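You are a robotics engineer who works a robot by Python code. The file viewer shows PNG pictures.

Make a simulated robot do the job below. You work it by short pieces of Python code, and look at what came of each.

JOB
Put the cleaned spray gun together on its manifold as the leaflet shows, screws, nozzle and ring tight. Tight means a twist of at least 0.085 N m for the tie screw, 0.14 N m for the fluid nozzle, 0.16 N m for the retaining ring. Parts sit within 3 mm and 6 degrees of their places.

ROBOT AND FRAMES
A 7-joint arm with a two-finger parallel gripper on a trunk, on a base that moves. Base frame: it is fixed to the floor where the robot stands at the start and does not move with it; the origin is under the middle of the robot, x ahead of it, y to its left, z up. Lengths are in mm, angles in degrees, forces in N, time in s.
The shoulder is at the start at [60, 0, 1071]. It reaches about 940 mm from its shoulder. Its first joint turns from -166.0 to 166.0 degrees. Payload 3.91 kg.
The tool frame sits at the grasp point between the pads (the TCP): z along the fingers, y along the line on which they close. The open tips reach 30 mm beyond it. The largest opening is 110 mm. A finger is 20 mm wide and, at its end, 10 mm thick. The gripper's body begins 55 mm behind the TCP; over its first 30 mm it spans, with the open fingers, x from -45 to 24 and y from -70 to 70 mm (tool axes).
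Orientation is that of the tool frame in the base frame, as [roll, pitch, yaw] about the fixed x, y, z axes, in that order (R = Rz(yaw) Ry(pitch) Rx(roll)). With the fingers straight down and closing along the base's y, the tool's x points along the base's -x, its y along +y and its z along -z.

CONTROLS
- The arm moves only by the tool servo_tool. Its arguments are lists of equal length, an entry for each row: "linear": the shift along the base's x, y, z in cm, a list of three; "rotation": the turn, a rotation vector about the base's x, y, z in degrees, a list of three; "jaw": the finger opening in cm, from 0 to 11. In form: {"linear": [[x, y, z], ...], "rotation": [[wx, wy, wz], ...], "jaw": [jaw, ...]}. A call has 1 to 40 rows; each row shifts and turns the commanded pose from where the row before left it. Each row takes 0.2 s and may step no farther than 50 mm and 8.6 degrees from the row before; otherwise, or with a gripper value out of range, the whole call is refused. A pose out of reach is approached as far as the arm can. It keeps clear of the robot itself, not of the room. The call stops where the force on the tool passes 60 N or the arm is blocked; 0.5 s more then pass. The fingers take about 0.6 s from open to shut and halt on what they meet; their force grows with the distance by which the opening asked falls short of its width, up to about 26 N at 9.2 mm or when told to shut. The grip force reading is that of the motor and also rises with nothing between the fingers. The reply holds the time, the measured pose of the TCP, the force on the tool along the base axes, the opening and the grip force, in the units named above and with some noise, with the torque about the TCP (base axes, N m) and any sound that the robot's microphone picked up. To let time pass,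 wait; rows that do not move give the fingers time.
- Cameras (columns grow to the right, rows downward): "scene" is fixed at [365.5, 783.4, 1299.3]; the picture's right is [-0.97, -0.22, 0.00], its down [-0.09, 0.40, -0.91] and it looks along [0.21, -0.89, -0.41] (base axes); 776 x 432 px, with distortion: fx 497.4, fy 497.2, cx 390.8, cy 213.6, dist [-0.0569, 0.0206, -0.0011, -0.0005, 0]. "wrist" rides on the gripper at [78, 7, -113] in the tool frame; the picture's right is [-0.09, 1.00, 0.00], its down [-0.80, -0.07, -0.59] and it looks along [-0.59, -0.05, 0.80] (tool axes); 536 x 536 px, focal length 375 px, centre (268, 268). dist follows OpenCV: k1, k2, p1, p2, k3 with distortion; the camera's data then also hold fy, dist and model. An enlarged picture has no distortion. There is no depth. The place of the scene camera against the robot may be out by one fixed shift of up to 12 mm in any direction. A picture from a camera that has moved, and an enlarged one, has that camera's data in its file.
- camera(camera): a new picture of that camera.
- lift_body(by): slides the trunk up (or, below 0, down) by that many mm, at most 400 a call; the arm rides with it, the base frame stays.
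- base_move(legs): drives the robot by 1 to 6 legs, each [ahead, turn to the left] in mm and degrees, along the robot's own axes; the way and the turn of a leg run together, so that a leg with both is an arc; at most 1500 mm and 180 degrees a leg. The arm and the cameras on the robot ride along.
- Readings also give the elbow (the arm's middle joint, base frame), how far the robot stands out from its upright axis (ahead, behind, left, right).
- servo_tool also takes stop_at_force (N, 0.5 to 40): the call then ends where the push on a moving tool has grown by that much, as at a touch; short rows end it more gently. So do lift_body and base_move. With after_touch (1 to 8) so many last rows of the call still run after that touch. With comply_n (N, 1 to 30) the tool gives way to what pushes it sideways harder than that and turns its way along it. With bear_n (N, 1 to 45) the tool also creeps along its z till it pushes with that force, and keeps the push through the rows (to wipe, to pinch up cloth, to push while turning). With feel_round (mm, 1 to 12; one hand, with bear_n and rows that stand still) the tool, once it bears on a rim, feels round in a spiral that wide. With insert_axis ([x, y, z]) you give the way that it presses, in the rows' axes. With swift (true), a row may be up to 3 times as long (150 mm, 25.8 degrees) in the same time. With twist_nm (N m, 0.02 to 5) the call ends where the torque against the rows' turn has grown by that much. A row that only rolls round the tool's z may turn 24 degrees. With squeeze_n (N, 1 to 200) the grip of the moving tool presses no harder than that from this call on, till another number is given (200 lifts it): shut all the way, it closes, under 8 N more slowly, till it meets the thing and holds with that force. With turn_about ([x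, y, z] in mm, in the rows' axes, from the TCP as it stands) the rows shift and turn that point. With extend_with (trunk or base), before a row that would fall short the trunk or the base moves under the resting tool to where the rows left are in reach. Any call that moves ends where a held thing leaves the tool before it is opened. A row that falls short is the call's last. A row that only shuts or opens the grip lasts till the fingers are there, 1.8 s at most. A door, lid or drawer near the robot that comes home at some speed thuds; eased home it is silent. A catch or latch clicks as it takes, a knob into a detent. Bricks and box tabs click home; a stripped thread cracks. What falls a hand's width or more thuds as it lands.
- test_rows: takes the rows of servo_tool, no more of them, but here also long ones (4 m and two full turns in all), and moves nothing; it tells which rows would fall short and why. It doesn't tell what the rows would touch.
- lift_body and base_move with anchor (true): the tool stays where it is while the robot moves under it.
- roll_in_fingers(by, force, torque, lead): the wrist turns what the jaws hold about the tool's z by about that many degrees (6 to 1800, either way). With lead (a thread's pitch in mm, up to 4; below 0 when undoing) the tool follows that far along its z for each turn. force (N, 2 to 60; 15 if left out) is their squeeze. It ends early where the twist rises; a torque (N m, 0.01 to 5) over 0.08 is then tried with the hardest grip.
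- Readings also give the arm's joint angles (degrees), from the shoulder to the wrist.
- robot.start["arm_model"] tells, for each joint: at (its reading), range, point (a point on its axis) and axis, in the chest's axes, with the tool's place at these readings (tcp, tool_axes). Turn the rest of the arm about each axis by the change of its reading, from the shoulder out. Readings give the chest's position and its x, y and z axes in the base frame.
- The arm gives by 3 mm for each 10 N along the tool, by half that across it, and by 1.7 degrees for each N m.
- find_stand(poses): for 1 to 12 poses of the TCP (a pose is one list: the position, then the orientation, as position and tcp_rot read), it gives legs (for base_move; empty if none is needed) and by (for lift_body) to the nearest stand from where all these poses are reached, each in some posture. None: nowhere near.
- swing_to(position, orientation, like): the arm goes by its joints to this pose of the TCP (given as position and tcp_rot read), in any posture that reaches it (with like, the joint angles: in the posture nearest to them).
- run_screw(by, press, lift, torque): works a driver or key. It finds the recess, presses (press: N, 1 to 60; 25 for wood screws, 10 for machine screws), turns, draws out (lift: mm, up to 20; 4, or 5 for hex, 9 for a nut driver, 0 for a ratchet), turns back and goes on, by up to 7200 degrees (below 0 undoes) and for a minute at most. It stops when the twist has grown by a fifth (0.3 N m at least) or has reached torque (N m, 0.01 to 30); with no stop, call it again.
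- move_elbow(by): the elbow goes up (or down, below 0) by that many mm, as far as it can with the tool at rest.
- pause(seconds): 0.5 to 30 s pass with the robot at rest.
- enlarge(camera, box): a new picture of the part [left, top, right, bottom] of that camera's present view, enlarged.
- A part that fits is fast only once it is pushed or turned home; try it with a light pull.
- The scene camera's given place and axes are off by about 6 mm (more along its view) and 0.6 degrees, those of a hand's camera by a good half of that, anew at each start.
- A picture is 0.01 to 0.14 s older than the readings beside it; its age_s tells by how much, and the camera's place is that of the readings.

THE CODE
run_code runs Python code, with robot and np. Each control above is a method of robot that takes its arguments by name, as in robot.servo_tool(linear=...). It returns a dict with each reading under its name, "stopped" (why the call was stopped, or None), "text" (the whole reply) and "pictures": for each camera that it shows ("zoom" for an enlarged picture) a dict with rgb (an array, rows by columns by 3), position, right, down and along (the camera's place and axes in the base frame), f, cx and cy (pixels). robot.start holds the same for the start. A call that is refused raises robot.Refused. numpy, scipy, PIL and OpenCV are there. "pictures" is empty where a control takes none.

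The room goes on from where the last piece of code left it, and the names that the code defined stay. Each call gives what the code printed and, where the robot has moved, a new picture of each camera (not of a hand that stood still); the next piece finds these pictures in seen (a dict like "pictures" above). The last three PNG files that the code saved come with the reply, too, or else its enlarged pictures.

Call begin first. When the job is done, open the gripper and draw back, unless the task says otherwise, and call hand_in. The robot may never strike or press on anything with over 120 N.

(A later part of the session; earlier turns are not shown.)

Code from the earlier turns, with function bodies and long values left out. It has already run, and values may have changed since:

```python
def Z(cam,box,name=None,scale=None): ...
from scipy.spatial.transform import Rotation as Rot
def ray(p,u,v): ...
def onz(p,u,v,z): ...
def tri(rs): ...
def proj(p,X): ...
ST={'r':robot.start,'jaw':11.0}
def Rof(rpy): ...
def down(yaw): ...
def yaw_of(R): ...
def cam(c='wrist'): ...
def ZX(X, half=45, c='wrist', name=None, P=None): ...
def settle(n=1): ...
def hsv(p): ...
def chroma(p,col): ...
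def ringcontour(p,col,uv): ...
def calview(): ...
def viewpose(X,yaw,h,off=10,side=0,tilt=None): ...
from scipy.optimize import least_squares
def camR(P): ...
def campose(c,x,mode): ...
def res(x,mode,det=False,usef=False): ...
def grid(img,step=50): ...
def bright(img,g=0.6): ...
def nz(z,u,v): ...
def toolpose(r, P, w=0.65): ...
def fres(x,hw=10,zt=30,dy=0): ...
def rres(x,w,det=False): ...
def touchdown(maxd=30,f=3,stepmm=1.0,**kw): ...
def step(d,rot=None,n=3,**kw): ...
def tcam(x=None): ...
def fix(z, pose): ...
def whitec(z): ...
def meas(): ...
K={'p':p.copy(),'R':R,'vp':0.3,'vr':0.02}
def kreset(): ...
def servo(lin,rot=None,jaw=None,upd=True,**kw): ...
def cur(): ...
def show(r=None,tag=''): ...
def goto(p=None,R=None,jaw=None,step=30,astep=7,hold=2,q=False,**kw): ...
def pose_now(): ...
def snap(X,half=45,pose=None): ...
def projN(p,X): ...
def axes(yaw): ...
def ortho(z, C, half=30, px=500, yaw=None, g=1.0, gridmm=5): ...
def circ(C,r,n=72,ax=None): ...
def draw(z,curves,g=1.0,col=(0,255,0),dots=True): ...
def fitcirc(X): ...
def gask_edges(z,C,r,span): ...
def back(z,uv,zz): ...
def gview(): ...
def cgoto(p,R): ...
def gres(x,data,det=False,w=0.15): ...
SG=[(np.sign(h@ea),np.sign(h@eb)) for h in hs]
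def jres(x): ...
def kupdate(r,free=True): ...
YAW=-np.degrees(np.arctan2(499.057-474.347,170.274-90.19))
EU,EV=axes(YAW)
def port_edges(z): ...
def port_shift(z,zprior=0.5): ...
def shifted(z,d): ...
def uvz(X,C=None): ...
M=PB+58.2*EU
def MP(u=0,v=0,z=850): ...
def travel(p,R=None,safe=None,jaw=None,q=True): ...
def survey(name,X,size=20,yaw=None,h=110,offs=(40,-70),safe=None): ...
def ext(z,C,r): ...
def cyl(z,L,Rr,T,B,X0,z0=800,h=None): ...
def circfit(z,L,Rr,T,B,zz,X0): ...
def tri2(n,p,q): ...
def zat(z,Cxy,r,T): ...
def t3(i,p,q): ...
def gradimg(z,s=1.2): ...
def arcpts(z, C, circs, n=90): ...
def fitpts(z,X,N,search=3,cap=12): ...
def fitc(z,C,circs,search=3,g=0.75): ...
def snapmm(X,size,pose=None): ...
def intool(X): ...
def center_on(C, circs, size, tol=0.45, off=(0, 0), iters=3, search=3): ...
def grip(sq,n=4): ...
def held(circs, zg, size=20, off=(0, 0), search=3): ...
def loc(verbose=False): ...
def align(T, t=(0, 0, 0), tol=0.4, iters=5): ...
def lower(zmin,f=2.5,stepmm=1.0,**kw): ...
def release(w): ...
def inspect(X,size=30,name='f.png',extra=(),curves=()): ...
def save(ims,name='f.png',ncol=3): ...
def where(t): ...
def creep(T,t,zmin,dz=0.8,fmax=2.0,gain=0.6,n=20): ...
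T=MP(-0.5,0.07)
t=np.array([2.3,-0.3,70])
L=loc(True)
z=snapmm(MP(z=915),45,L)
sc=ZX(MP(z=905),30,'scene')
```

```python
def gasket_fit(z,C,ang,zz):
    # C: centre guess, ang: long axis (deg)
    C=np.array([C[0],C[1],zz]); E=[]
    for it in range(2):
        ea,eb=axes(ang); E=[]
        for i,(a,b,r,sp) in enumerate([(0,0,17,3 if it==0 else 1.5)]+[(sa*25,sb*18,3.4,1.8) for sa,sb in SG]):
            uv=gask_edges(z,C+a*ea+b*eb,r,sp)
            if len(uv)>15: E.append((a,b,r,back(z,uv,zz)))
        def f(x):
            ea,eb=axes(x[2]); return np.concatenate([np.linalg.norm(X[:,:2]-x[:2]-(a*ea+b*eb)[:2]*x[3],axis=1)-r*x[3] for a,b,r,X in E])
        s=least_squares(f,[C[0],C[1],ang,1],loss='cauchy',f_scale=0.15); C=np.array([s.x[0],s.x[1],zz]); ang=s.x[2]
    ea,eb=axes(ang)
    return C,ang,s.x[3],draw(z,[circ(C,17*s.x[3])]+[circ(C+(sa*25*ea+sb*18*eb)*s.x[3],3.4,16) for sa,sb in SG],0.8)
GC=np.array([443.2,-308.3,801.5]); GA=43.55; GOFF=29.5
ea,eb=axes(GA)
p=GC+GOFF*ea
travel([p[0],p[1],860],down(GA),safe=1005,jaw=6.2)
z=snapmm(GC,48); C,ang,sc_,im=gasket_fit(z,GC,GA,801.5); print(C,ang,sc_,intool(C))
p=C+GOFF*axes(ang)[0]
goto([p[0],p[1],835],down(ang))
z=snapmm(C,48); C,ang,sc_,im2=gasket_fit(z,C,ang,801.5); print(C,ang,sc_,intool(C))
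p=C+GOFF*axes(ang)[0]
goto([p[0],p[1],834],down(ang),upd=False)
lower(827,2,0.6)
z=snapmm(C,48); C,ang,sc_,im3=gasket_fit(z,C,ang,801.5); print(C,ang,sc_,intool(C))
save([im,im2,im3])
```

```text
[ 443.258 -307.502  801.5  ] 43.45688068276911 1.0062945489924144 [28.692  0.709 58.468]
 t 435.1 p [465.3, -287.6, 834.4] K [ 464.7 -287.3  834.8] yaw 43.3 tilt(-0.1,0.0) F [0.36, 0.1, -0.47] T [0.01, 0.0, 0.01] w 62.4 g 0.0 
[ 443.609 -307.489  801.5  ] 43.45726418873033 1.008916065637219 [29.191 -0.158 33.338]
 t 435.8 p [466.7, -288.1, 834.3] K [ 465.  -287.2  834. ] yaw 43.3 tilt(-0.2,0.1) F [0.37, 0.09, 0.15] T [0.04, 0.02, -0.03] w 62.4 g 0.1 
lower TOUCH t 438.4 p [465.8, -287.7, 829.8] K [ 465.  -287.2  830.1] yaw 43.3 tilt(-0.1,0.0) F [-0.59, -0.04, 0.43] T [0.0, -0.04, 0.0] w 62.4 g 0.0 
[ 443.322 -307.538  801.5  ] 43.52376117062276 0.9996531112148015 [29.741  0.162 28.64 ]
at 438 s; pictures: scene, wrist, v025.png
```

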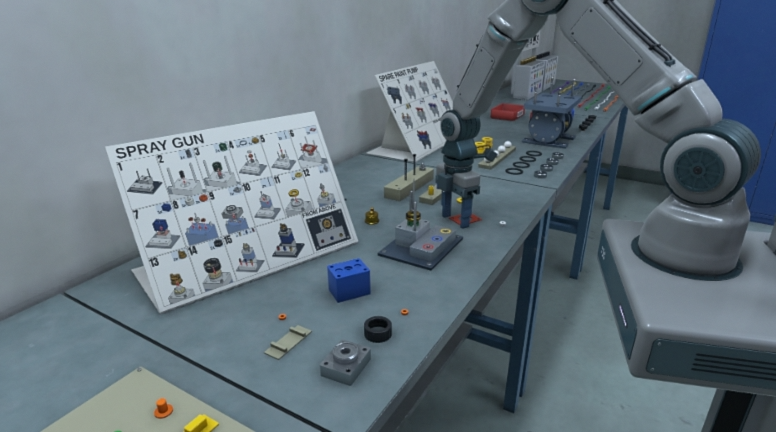

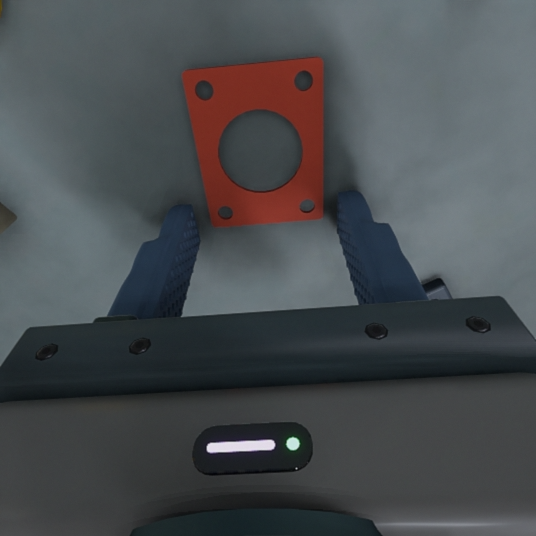

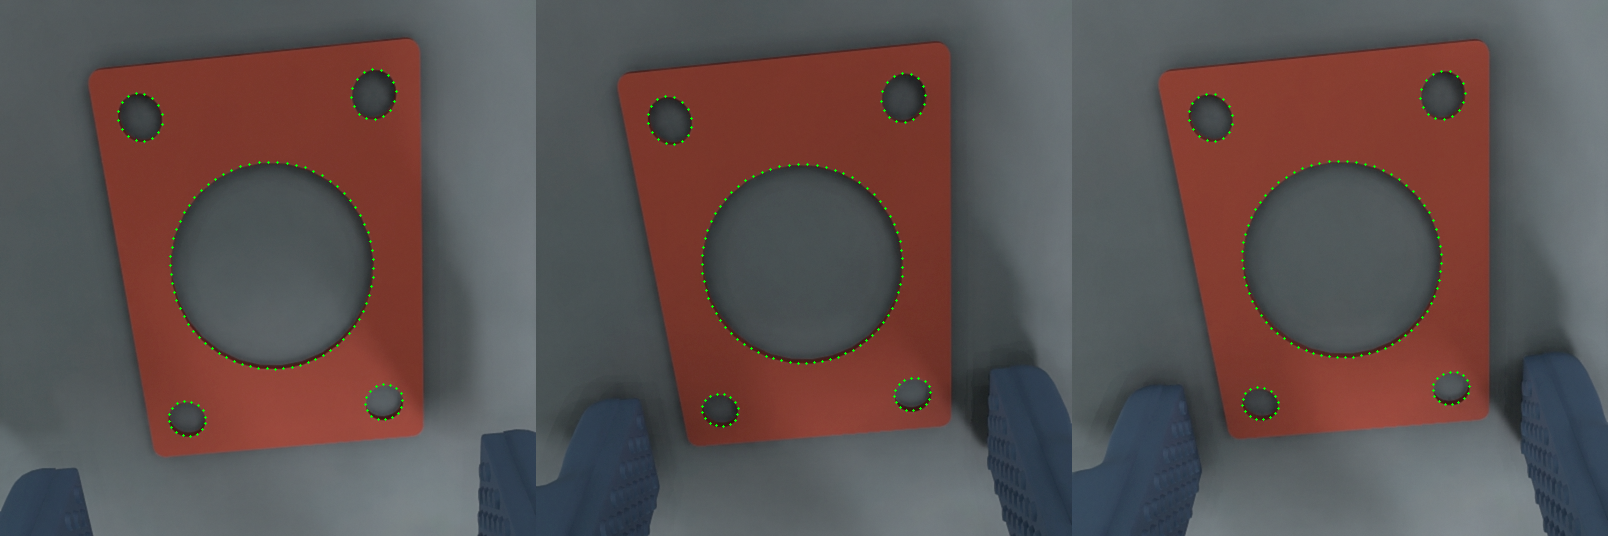

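```python
servo([[0,0,0]]*3,jaw=5.5)
grip(16); zg=K['p'][2]
r=goto([K['p'][0],K['p'][1],zg+8],step=2)
r=goto([K['p'][0],K['p'][1],zg+50],step=10)
def gasket6(guess):
    # full pose of the held gasket in the tool frame
    pose=(np.zeros(3),down(0)); 
    C=pose[1].apply(guess); z=snapmm(C,48,pose)
    C,ang,sc_,im=gasket_fit(z,C,0,C[2]); ea,eb=axes(ang); E=[]
    for a,b,r,sp in [(0,0,17,2)]+[(sa*25,sb*18,3.4,1.8) for sa,sb in SG]:
        uv=gask_edges(z,C+(a*ea+b*eb)*sc_,r*sc_,sp)
        if len(uv)>15: E.append((a,b,r,uv))
    def f(x):
        Rg=Rot.from_rotvec(x[3:6],degrees=True).as_matrix(); o=[]
        for a,b,r,uv in E:
            d=z['along']+((uv[:,0]-z['cx'])/z['f'])[:,None]*z['right']+((uv[:,1]-z['cy'])/z['f'])[:,None]*z['down']
            dl=d@Rg; ol=(z['position']-x[:3])@Rg; X=ol+dl*(-ol[2]/dl[:,2])[:,None]
            o.append(np.linalg.norm(X[:,:2]-[a,b],axis=1)-(16.94 if r>10 else 3.4))
        return np.concatenate(o)
    s=least_squares(f,np.r_[C,0,0,ang],loss='cauchy',f_scale=0.1)
    print('gasket in tool',pose[1].inv().apply(s.x[:3]).round(2),'rot(about base axes at yaw 0)',s.x[3:].round(2),np.median(np.abs(s.fun)).round(3))
    return pose[1].inv().apply(s.x[:3]),s.x[3:],im
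t,gr,im=gasket6([29.7,0,28.6])
save([im,ZX(K['p']-[0,0,30],25,'scene')['rgb']])
```

```text
grip t 441.5 p [466.0, -287.8, 829.8] K [ 465.  -287.2  830.1] yaw 43.7 tilt(-0.1,0.0) F [0.11, -0.08, 0.19] T [-0.02, -0.01, 0.0] w 49.7 g 15.3 
 t 442.8 p [466.2, -287.5, 837.7] K [ 465.7 -287.5  837.9] yaw 43.7 tilt(-0.1,0.0) F [-0.13, 0.07, 0.29] T [0.01, -0.07, -0.04] w 49.7 g 15.0 
 t 444.3 p [466.3, -287.1, 879.3] K [ 465.5 -287.6  880.1] yaw 43.6 tilt(-0.1,0.0) F [-0.34, 0.19, 0.05] T [-0.02, 0.01, -0.02] w 49.7 g 15.2 
gasket in tool [30.08  0.05 30.  ] rot(about base axes at yaw 0) [ 0.98 -1.88 -0.35] 0.064
at 444 s; pictures: scene, wrist, v026.png
```

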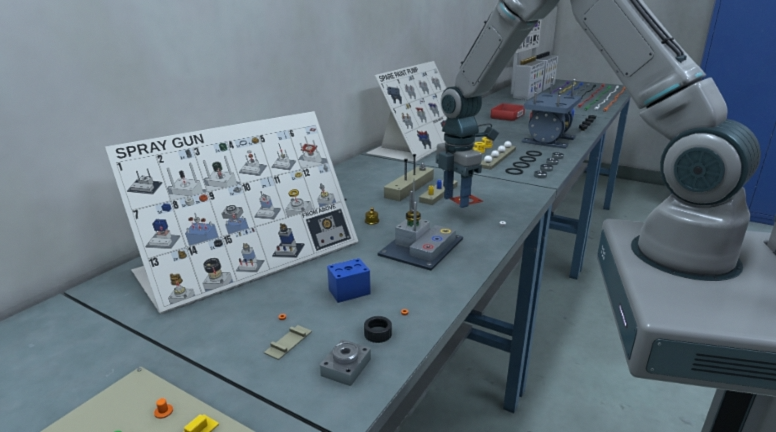

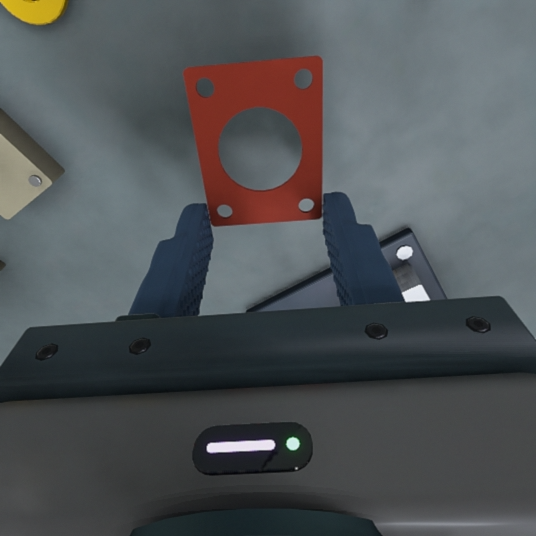

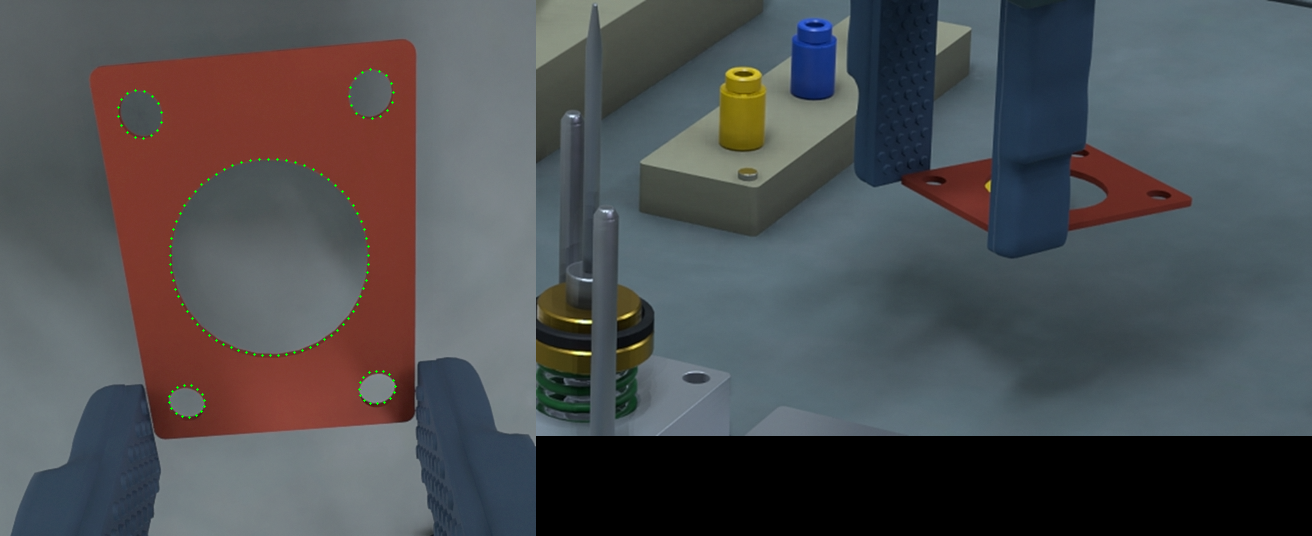

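```python
YG=YAW+90+0.35
R=down(YG); p=M-R.apply(t); 
travel([p[0],p[1],1010],R,safe=1010)
t,gr,im=gasket6(t)
L=align(M,t,0.8)
goto([K['p'][0],K['p'][1],950],step=10)
t,gr,im=gasket6(t)
L=align(M,t,0.45)
PINS=[MP(-18,25,914.5),MP(18,-25,914.5)]
def pinviews(L,size=12):
    ims=[]
    for X in PINS:
        z=snapmm(X,size,L); ims.append(draw(z,[circ(X,1.75,20)],0.8))
    return ims
save(pinviews(L)+[ZX(MP(z=915),25,'scene')['rgb']])
```

```text
gasket in tool [30.12  0.04 29.87] rot(about base axes at yaw 0) [ 0.61 -1.73 -0.42] 0.073
  loc [ 0.44 -0.08  1.51  1.41  0.03] 2 0.023
  err uv [0.05 0.39] z 1011.9 yaw 90.33
 t 449.5 p [551.4, -117.8, 950.4] K [ 551.  -118.8  950.1] yaw 73.1 tilt(0.1,-0.0) F [-0.12, 0.03, -0.32] T [-0.02, 0.01, -0.01] w 49.7 g 15.4 
gasket in tool [30.11  0.04 29.93] rot(about base axes at yaw 0) [ 0.76 -1.68 -0.42] 0.052
  loc [0.65 0.14 0.68 1.42 0.02] 2 0.023
  err uv [-0.61 -0.16] z 950.8 yaw 90.3
  loc [ 0.23 -0.19  0.71  1.42  0.01] 2 0.023
  err uv [0.31 0.44] z 950.8 yaw 90.29
  loc [-0.32  0.52  1.64  1.42  0.02] 2 0.021
  err uv [ 0.73 -0.51] z 951.7 yaw 90.3
  loc [0.61 0.25 1.49 1.42 0.01] 2 0.02
  err uv [-0.74 -0.18] z 951.6 yaw 90.29
  loc [0.11 0.07 1.46 1.42 0.02] 2 0.022
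  err uv [0.2  0.27] z 951.6 yaw 90.29
at 453 s; pictures: scene, wrist, v027.png
```

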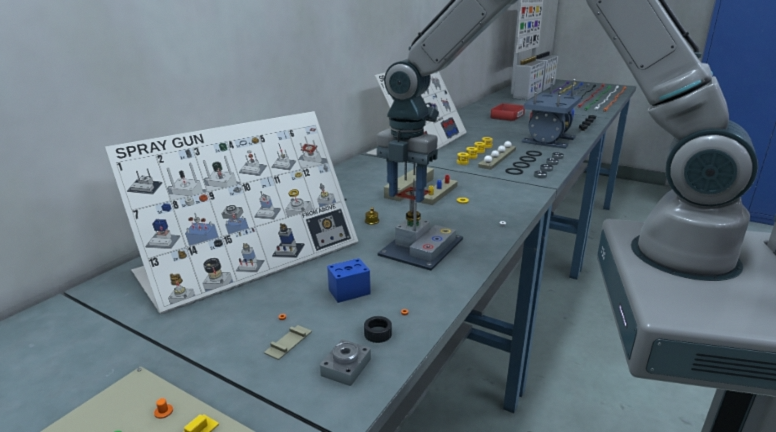

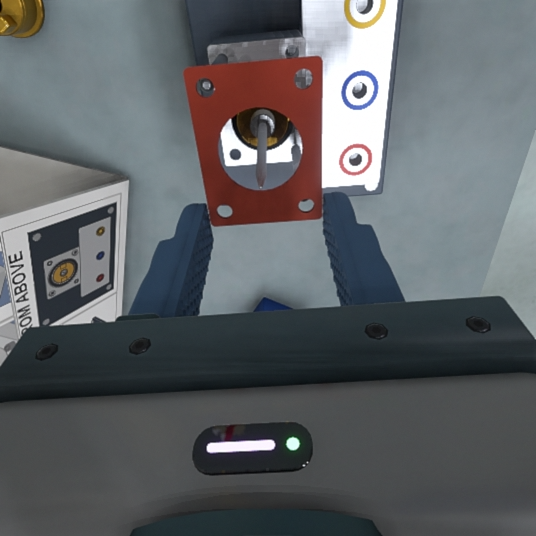

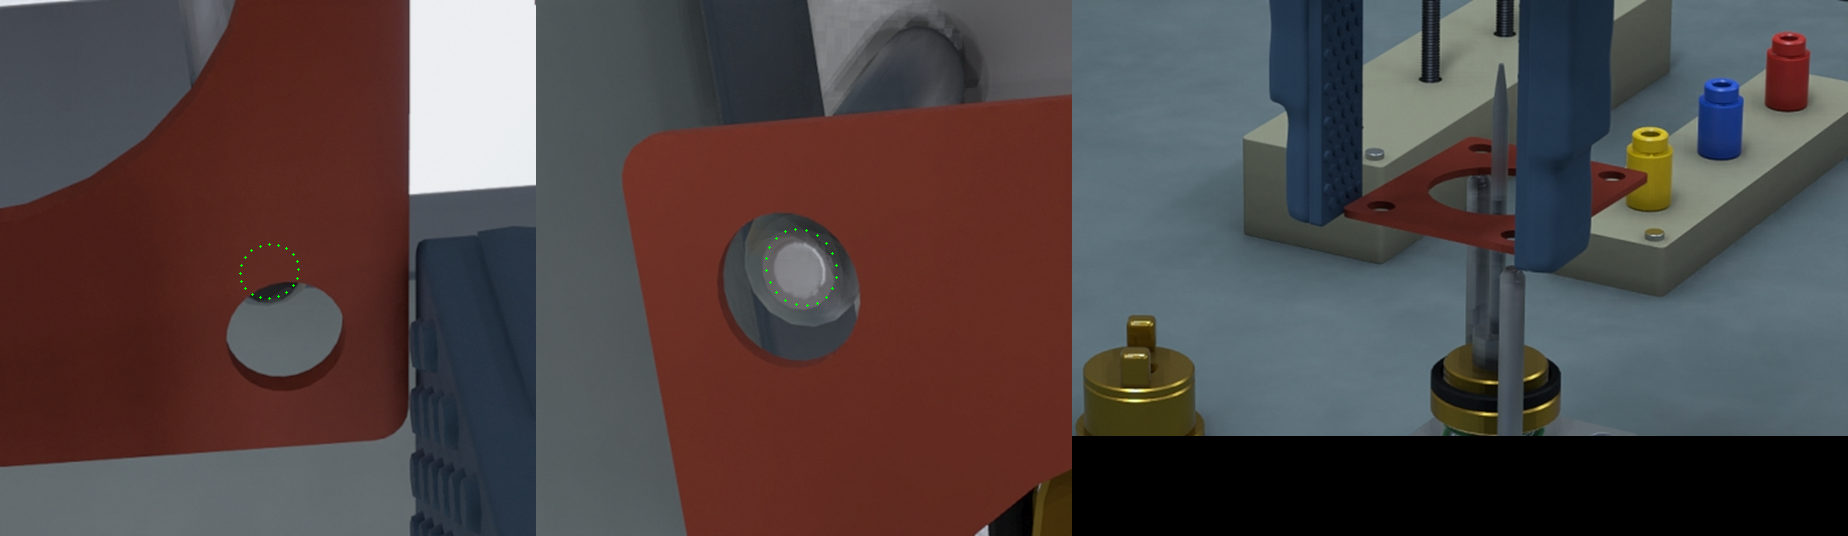

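```python
creep(M,t,938,1.2,1.2,gain=0.6)
t2,gr,im=gasket6(t)
L=loc()
save([im,ZX(MP(z=910),25,'scene')['rgb']])
```

```text
[0.2  0.26] z 951.6 K 950.1 [0.09, 0.23, -0.22]
   [0.1  0.21] z 950.3 K 948.9 [0.12, -0.05, -0.1]
   [0.1  0.14] z 949.3 K 947.7 [0.27, 0.21, -0.04]
   [0.1  0.12] z 948.1 K 946.5 [-0.11, 0.08, 0.07]
   [0.01 0.03] z 946.7 K 945.3 [-0.49, -0.32, -0.03]
   [ 0.02 -0.01] z 945.5 K 944.1 [0.11, -0.1, -0.26]
   [ 0.02 -0.05] z 944.3 K 942.9 [0.29, 0.05, -0.33]
   [-0.03 -0.1 ] z 943.2 K 941.7 [0.26, 0.13, -0.17]
   [-0.16 -0.14] z 941.7 K 940.5 [-0.16, -0.29, 0.57]
   [-0.2  -0.19] z 940.6 K 939.3 [-0.12, 0.0, -0.23]
   [-0.21 -0.21] z 939.5 K 938.1 [-0.01, -0.16, -0.18]
   [0.2  0.01] z 939.1 K 938.0 [0.45, 0.13, 0.37]
gasket in tool [30.2   0.07 29.23] rot(about base axes at yaw 0) [ 1.61 -1.91 -0.24] 0.071
at 463 s; pictures: scene, wrist, v028.png
```

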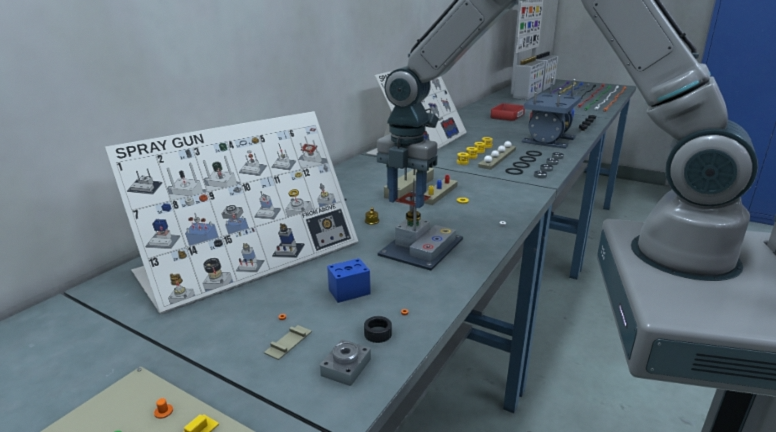

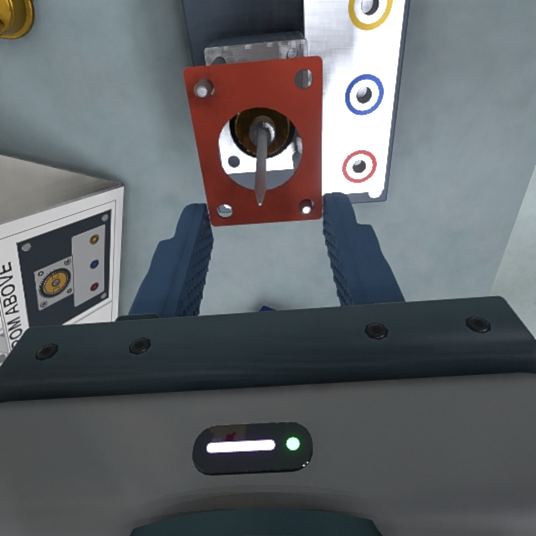

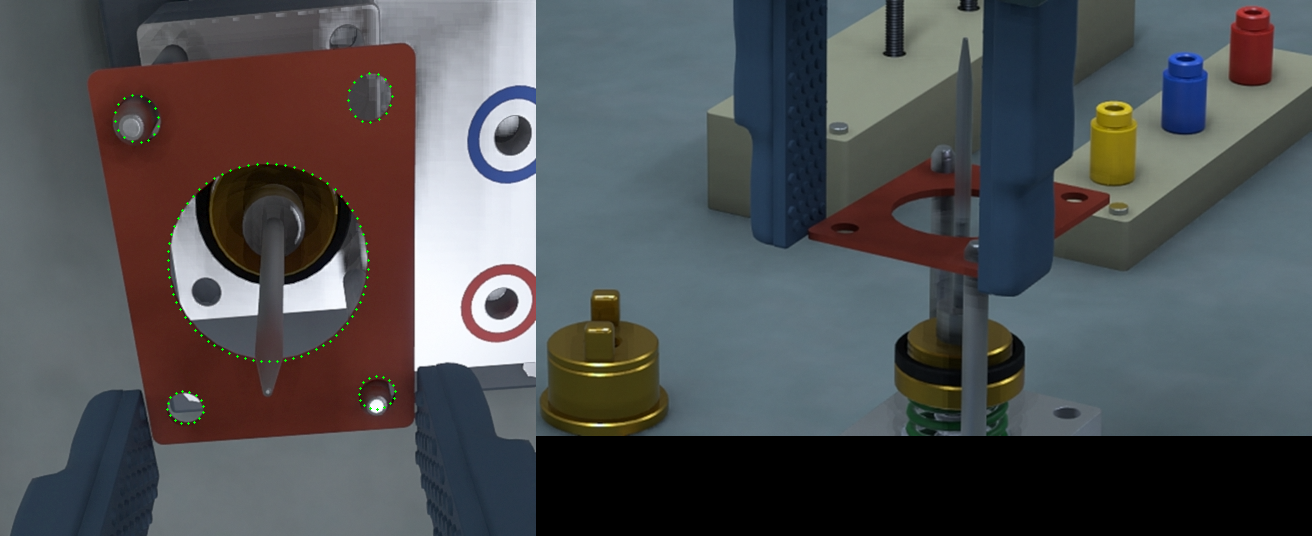

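```python
creep(M,t,906,2.0,1.2,gain=0.6)
t2,gr,im=gasket6(t)
save([im,ZX(MP(z=915),40,'scene')['rgb']])
```

```text
[0.2  0.02] z 939.1 K 938.0 [0.45, 0.13, 0.37]
   [0.22 0.03] z 936.9 K 936.0 [0.11, -0.33, -0.47]
   [ 0.03 -0.41] z 934.6 K 934.0 [-0.29, -0.21, -0.24]
   [ 0.1  -0.17] z 932.5 K 932.0 [0.0, 0.03, -0.13]
   [ 0.01 -0.22] z 931.1 K 930.0 [0.29, 0.23, -0.05]
   [-0.39  0.34] z 929.0 K 928.0 [-0.06, 0.79, 0.21]
   [-0.39  0.36] z 926.6 K 926.0 [-0.41, 0.17, 0.33]
   [0.12 0.36] z 925.0 K 924.0 [-0.16, 0.52, -0.15]
   [0.04 0.32] z 922.9 K 922.0 [0.1, 0.02, 0.02]
   [ 0.31 -0.28] z 920.8 K 920.0 [0.4, -0.95, 0.07]
   [ 0.33 -0.3 ] z 919.4 K 918.0 [0.13, -0.41, -0.04]
   [ 0.3  -0.31] z 917.3 K 916.0 [-0.26, -0.3, -0.09]
   [ 0.21 -0.31] z 914.7 K 914.0 [0.06, -0.52, 0.05]
   [-0.36  0.36] z 912.5 K 912.0 [-0.53, 0.25, 0.2]
   [ 0.05 -0.29] z 910.3 K 910.0 [-0.09, -0.49, 0.13]
   [ 0.32 -0.15] z 908.8 K 908.0 [0.53, 0.16, -0.35]
   [ 0.34 -0.24] z 906.5 K 906.0 [0.12, 0.28, -0.43]
gasket in tool [30.13  0.07 29.42] rot(about base axes at yaw 0) [ 0.61 -1.97 -0.26] 0.052
at 477 s; pictures: scene, wrist, v029.png
```

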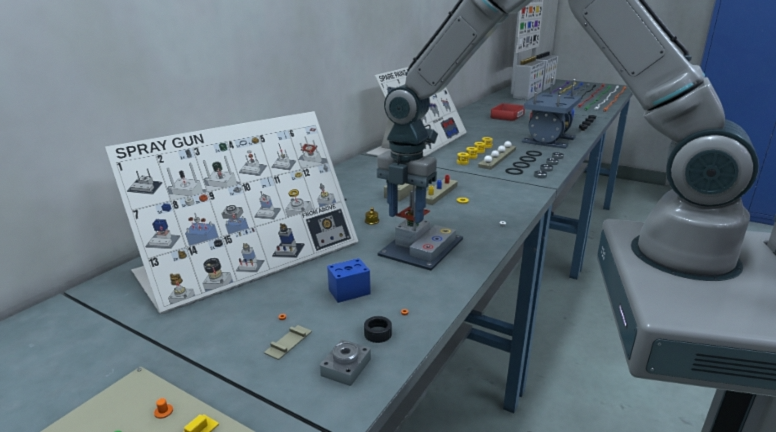

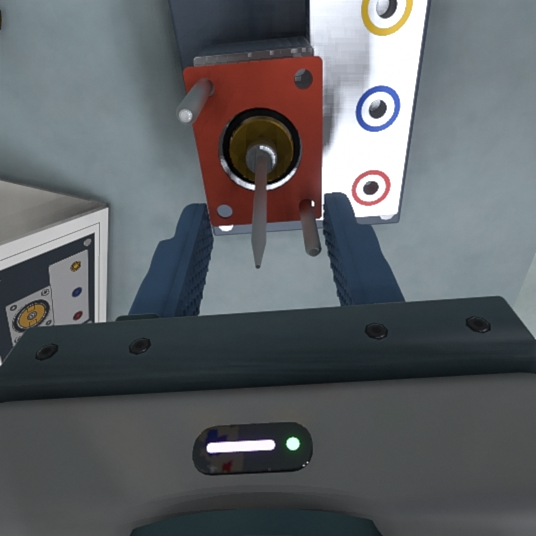

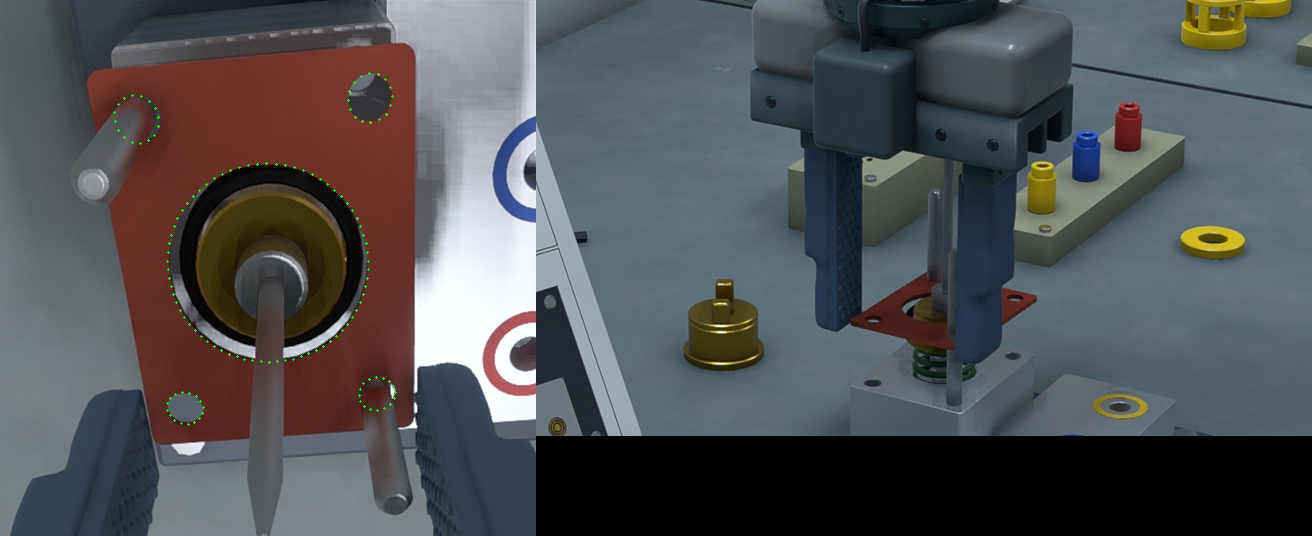

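```python
creep(MP(-0.15,0),t,890,1.3,1.2,gain=0.6)
t2,gr,im=gasket6(t)
if abs(gr[1]+1.9)<3 and ST['r']['mean force'][2]<1.2:
    creep(M,t,880.5,1.3,1.0,gain=0.6)
    t2,gr,im=gasket6(t)
save([im,ZX(MP(z=870),25,'scene')['rgb']])
```

```text
[ 0.2  -0.24] z 906.5 K 906.0 [0.12, 0.28, -0.43]
   [-0.49  0.39] z 905.5 K 904.7 [0.17, 0.45, 0.01]
   [-0.32  0.31] z 905.0 K 903.4 [0.0, 0.37, 1.39]
gasket in tool [30.2   0.02 29.23] rot(about base axes at yaw 0) [ 0.71 -1.57 -0.26] 0.045
at 479 s; pictures: scene, wrist, v030.png
```

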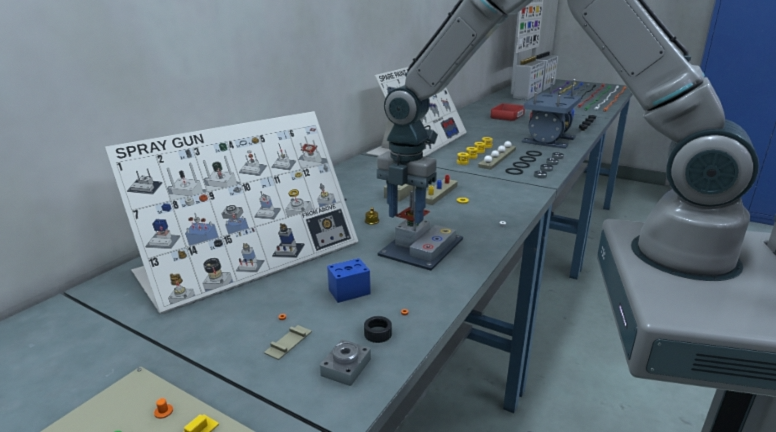

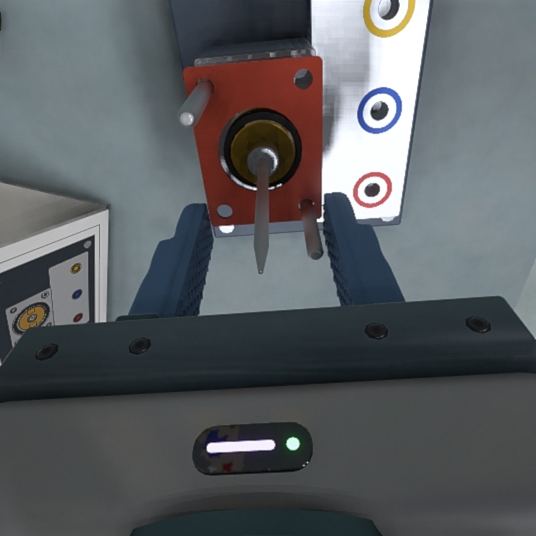

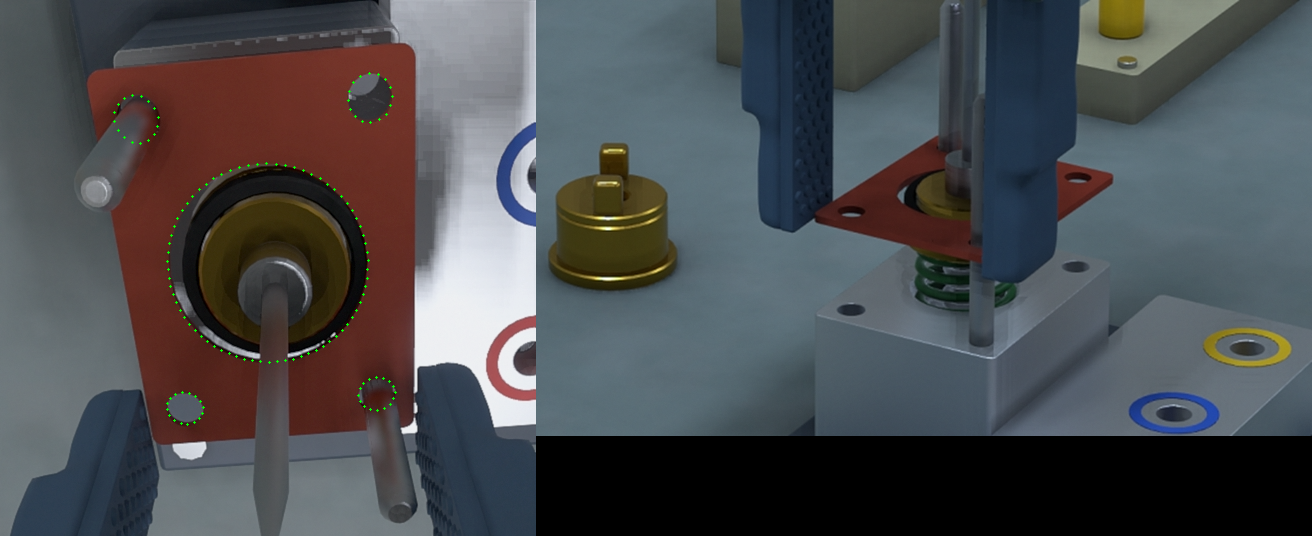

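```python
step(-0.7*EU+0.2*EV+[0,0,1.0],upd=False)
creep(MP(-0.55,0),t,890,1.0,1.2,gain=0.5)
t2,gr,im=gasket6(t)
save([im,ZX(MP(z=870),25,'scene')['rgb']])
```

```text
[-0.23  0.38] z 905.1 K 904.4 [0.53, 0.77, 0.63]
   [-0.19  0.23] z 904.8 K 903.4 [0.18, 0.0, 1.07]
   [-0.18 -0.14] z 904.3 K 902.4 [1.81, -0.4, 2.61]
gasket in tool [30.16  0.03 29.35] rot(about base axes at yaw 0) [ 0.47 -1.78 -0.27] 0.054
at 482 s; pictures: scene, wrist, v031.png
```

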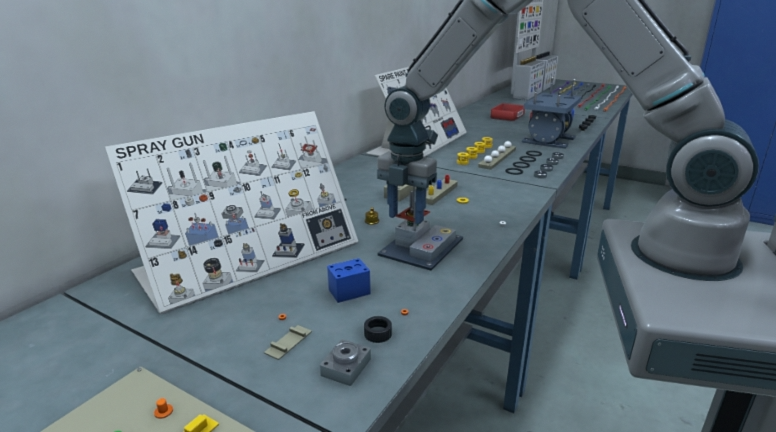

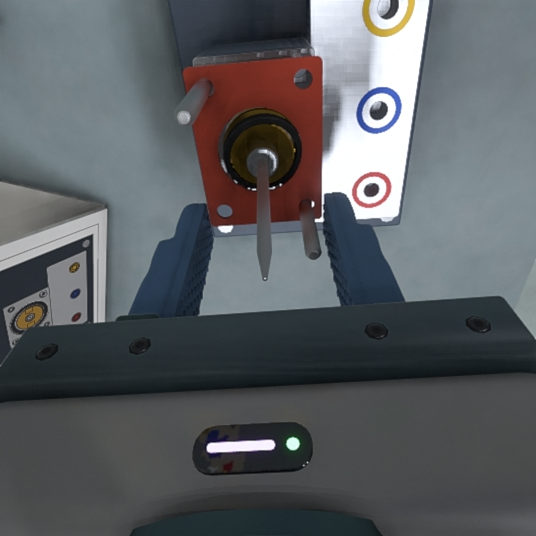

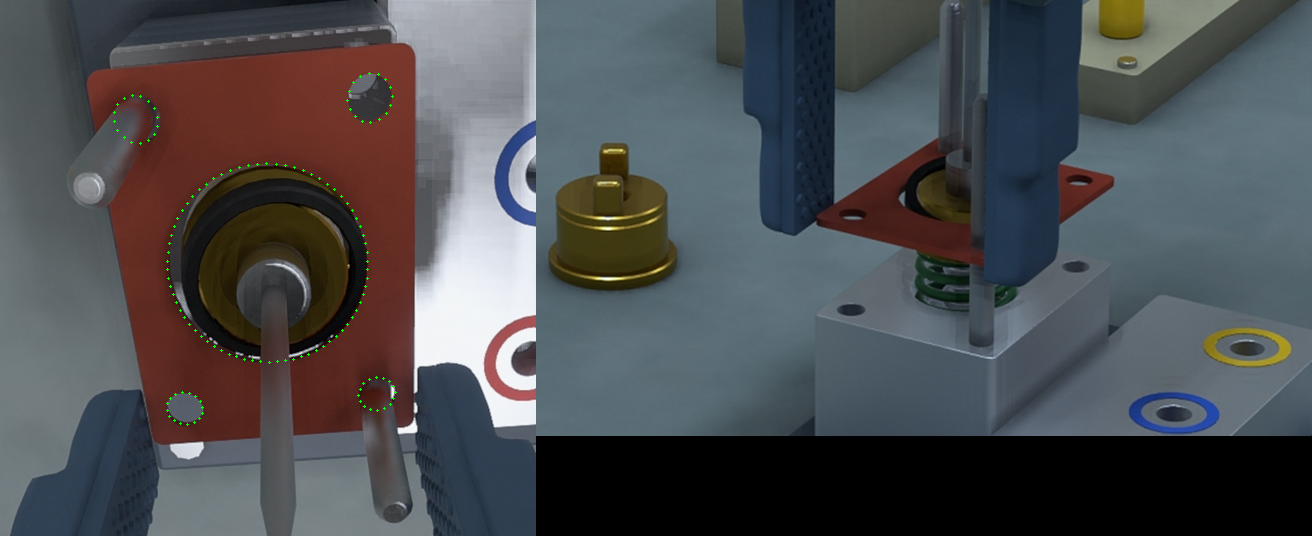

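```python
servo([[0,0,1]]*3+[[0,0,0]]*2,upd=False)
step(0.3*EU+[0,0,1],upd=False)
print(where(t),ST['r']['mean force'])
L=loc(); z=snapmm(MP(z=874),24,L)
OR2=[(15.97,873.0,'all'),(13.15,873.0,'near')]
a,im,s=fitc(z,M,OR2,2.5); print('oring',uvz(a,M),s)
b,im2,s=fitc(z,M,[(12.5,876.5,'all'),(6.0,884.6,'all')],2.5); print('piston',uvz(b,M),s)
save([im,im2,ZX(MP(z=872),14,'scene')['rgb']])
```

```text
[ -0.29   0.25 907.74] [-0.01, 0.13, -0.57]
oring [ -0.63   0.44 850.  ] 11.15563941208007
piston [ -0.98   0.81 850.  ] 8.916334977050886
at 484 s; pictures: scene, wrist, v032.png
```

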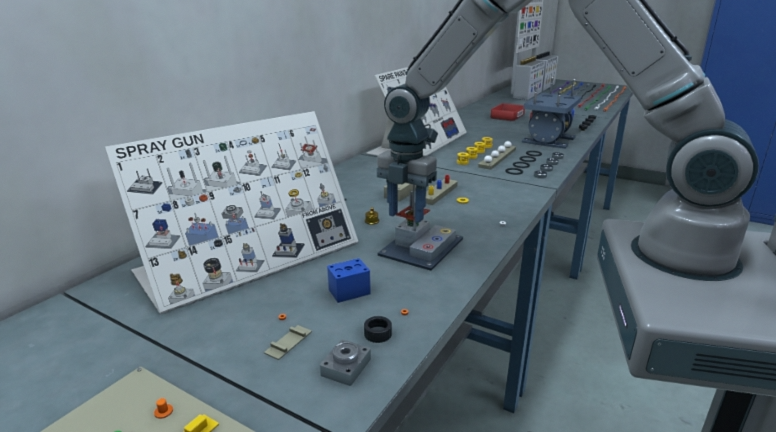

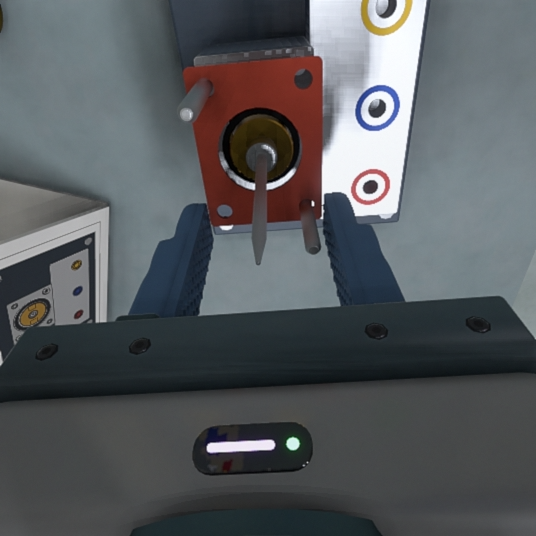

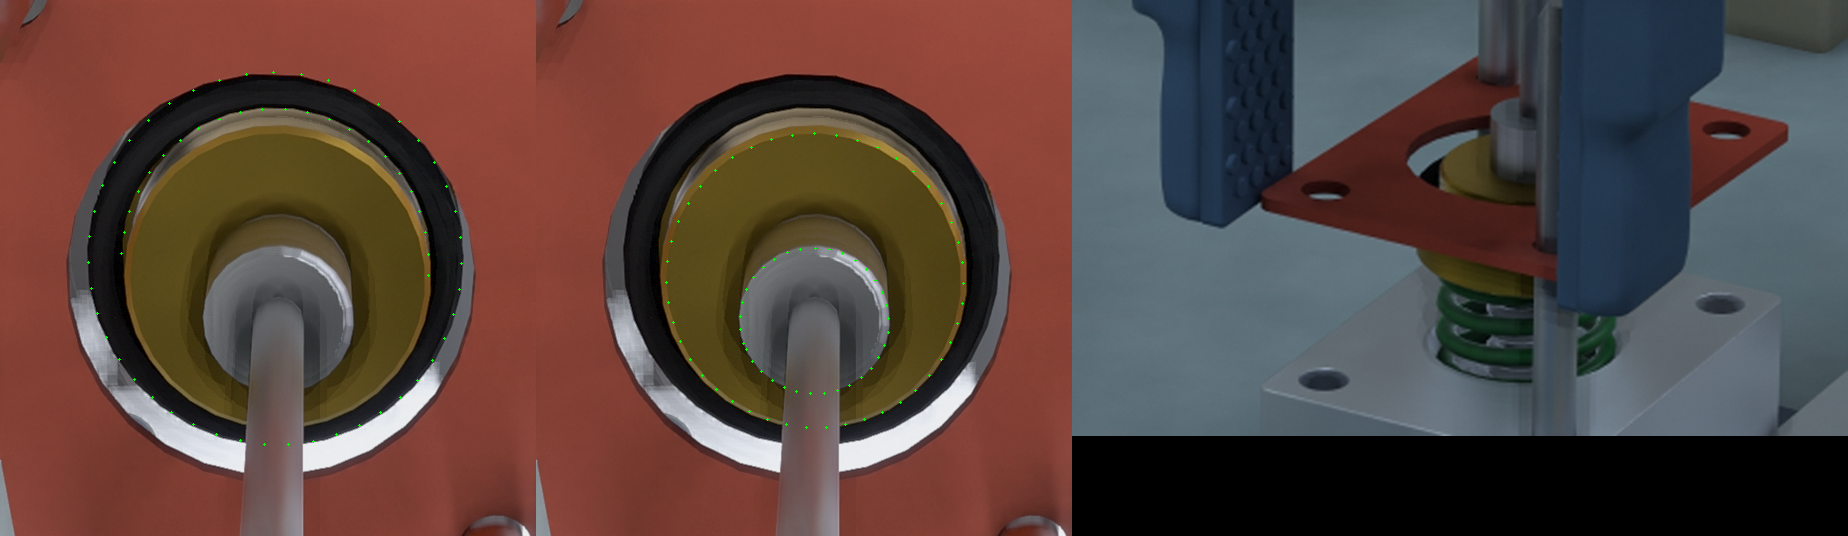

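```python
creep(MP(-0.4,0.4),t,900,0.9,1.0,gain=0.5)
def pv():
    L=loc(); z=snapmm(MP(z=874),24,L)
    a,im,s=fitc(z,M,OR2,2.5); b,im2,s=fitc(z,M,[(12.5,876.5,'all'),(6.0,884.6,'all')],2.5); print('oring',uvz(a,M),'piston',uvz(b,M))
    save([im2,ZX(MP(z=872),14,'scene')['rgb']])
pv()
```

```text
[-0.11  0.15] z 907.7 K 906.4 [-0.01, 0.13, -0.57]
   [-0.18  0.1 ] z 906.6 K 905.5 [0.31, 0.25, -0.13]
   [-0.22  0.09] z 905.5 K 904.6 [0.08, -0.46, 0.14]
   [-0.04  0.26] z 905.3 K 903.7 [0.9, -0.13, -0.13]
   [0.   0.14] z 904.2 K 902.8 [1.37, -1.34, 0.56]
   [0.05 0.16] z 903.5 K 901.9 [0.94, -2.58, 0.94]
   [0.06 0.15] z 902.8 K 901.0 [0.8, -2.48, 1.05]
oring [ -0.63   0.17 850.  ] piston [ -0.93   0.51 850.  ]
at 489 s; pictures: scene, wrist, v033.png
```

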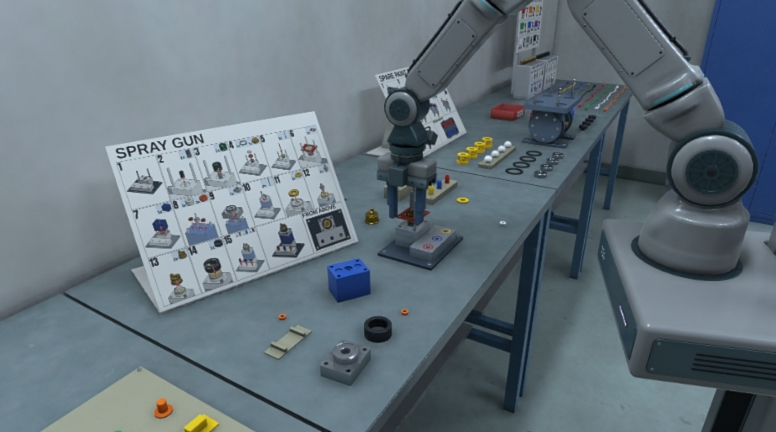

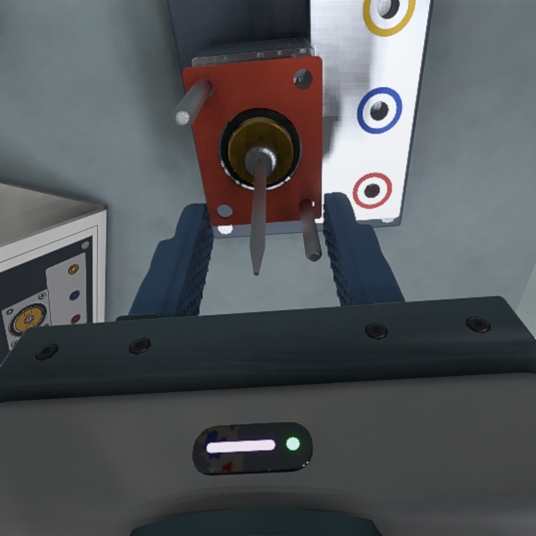

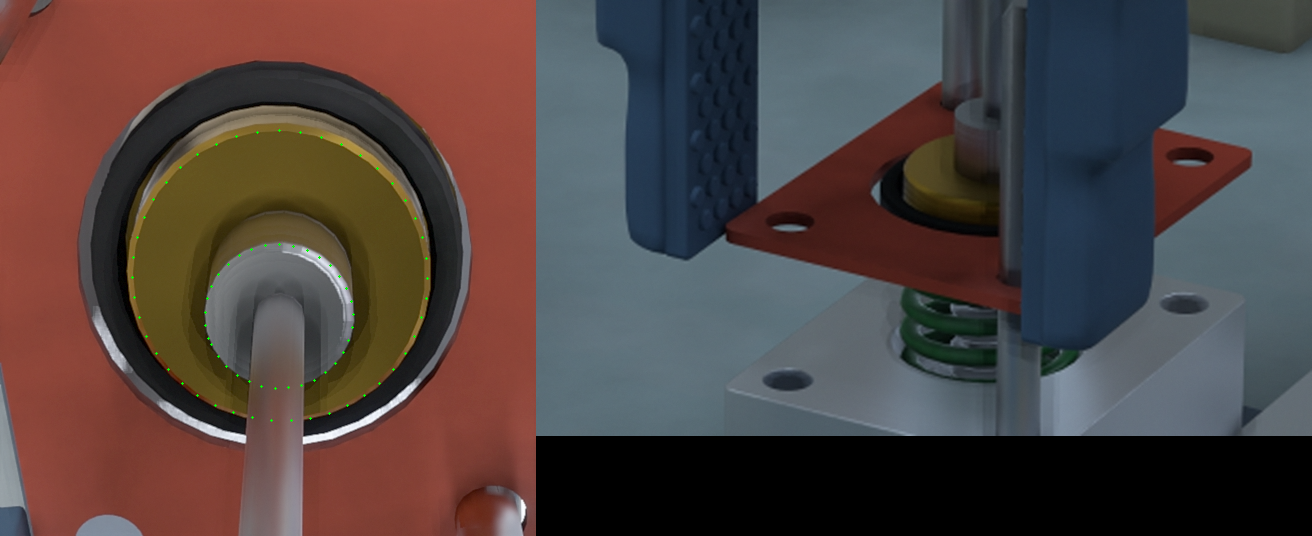

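```python
step(np.array([0.1,-0.25,-0.8]),upd=False)
creep(MP(-0.4,0.15),t,890,1.0,1.8,gain=0.3)
t2,gr,im=gasket6(t)
pv()
```

```text
[ 0.09 -0.21] z 901.4 K 900.2 [0.43, -1.86, 0.59]
   [ 0.05 -0.23] z 900.3 K 899.2 [-0.03, -0.52, -0.03]
   [-0.02 -0.22] z 899.2 K 898.2 [-0.27, 0.03, -0.17]
   [-0.07 -0.23] z 898.1 K 897.2 [-0.37, 0.14, 0.17]
   [-0.13 -0.24] z 896.9 K 896.2 [-0.06, 0.13, -0.16]
   [ 0.02 -0.05] z 896.8 K 895.2 [1.54, 0.26, -0.12]
   [0.08 0.12] z 895.3 K 894.2 [0.14, -0.33, -0.3]
   [0.05 0.02] z 894.1 K 893.2 [-0.2, 0.2, -0.3]
   [0.04 0.34] z 893.1 K 892.2 [1.93, -0.49, 0.34]
   [ 0.08 -0.21] z 891.9 K 891.2 [2.04, -1.05, 0.29]
   [ 0.04 -0.08] z 891.1 K 890.2 [2.72, -0.69, 0.75]
   [0.01 0.  ] z 891.1 K 890.0 [3.07, -0.49, 0.58]
gasket in tool [30.17 -0.   29.39] rot(about base axes at yaw 0) [-1.53 -0.34 -0.29] 0.058
oring [ -0.54   0.4  850.  ] piston [ -0.69   0.78 850.  ]
at 500 s; pictures: scene, wrist, v034.png
```

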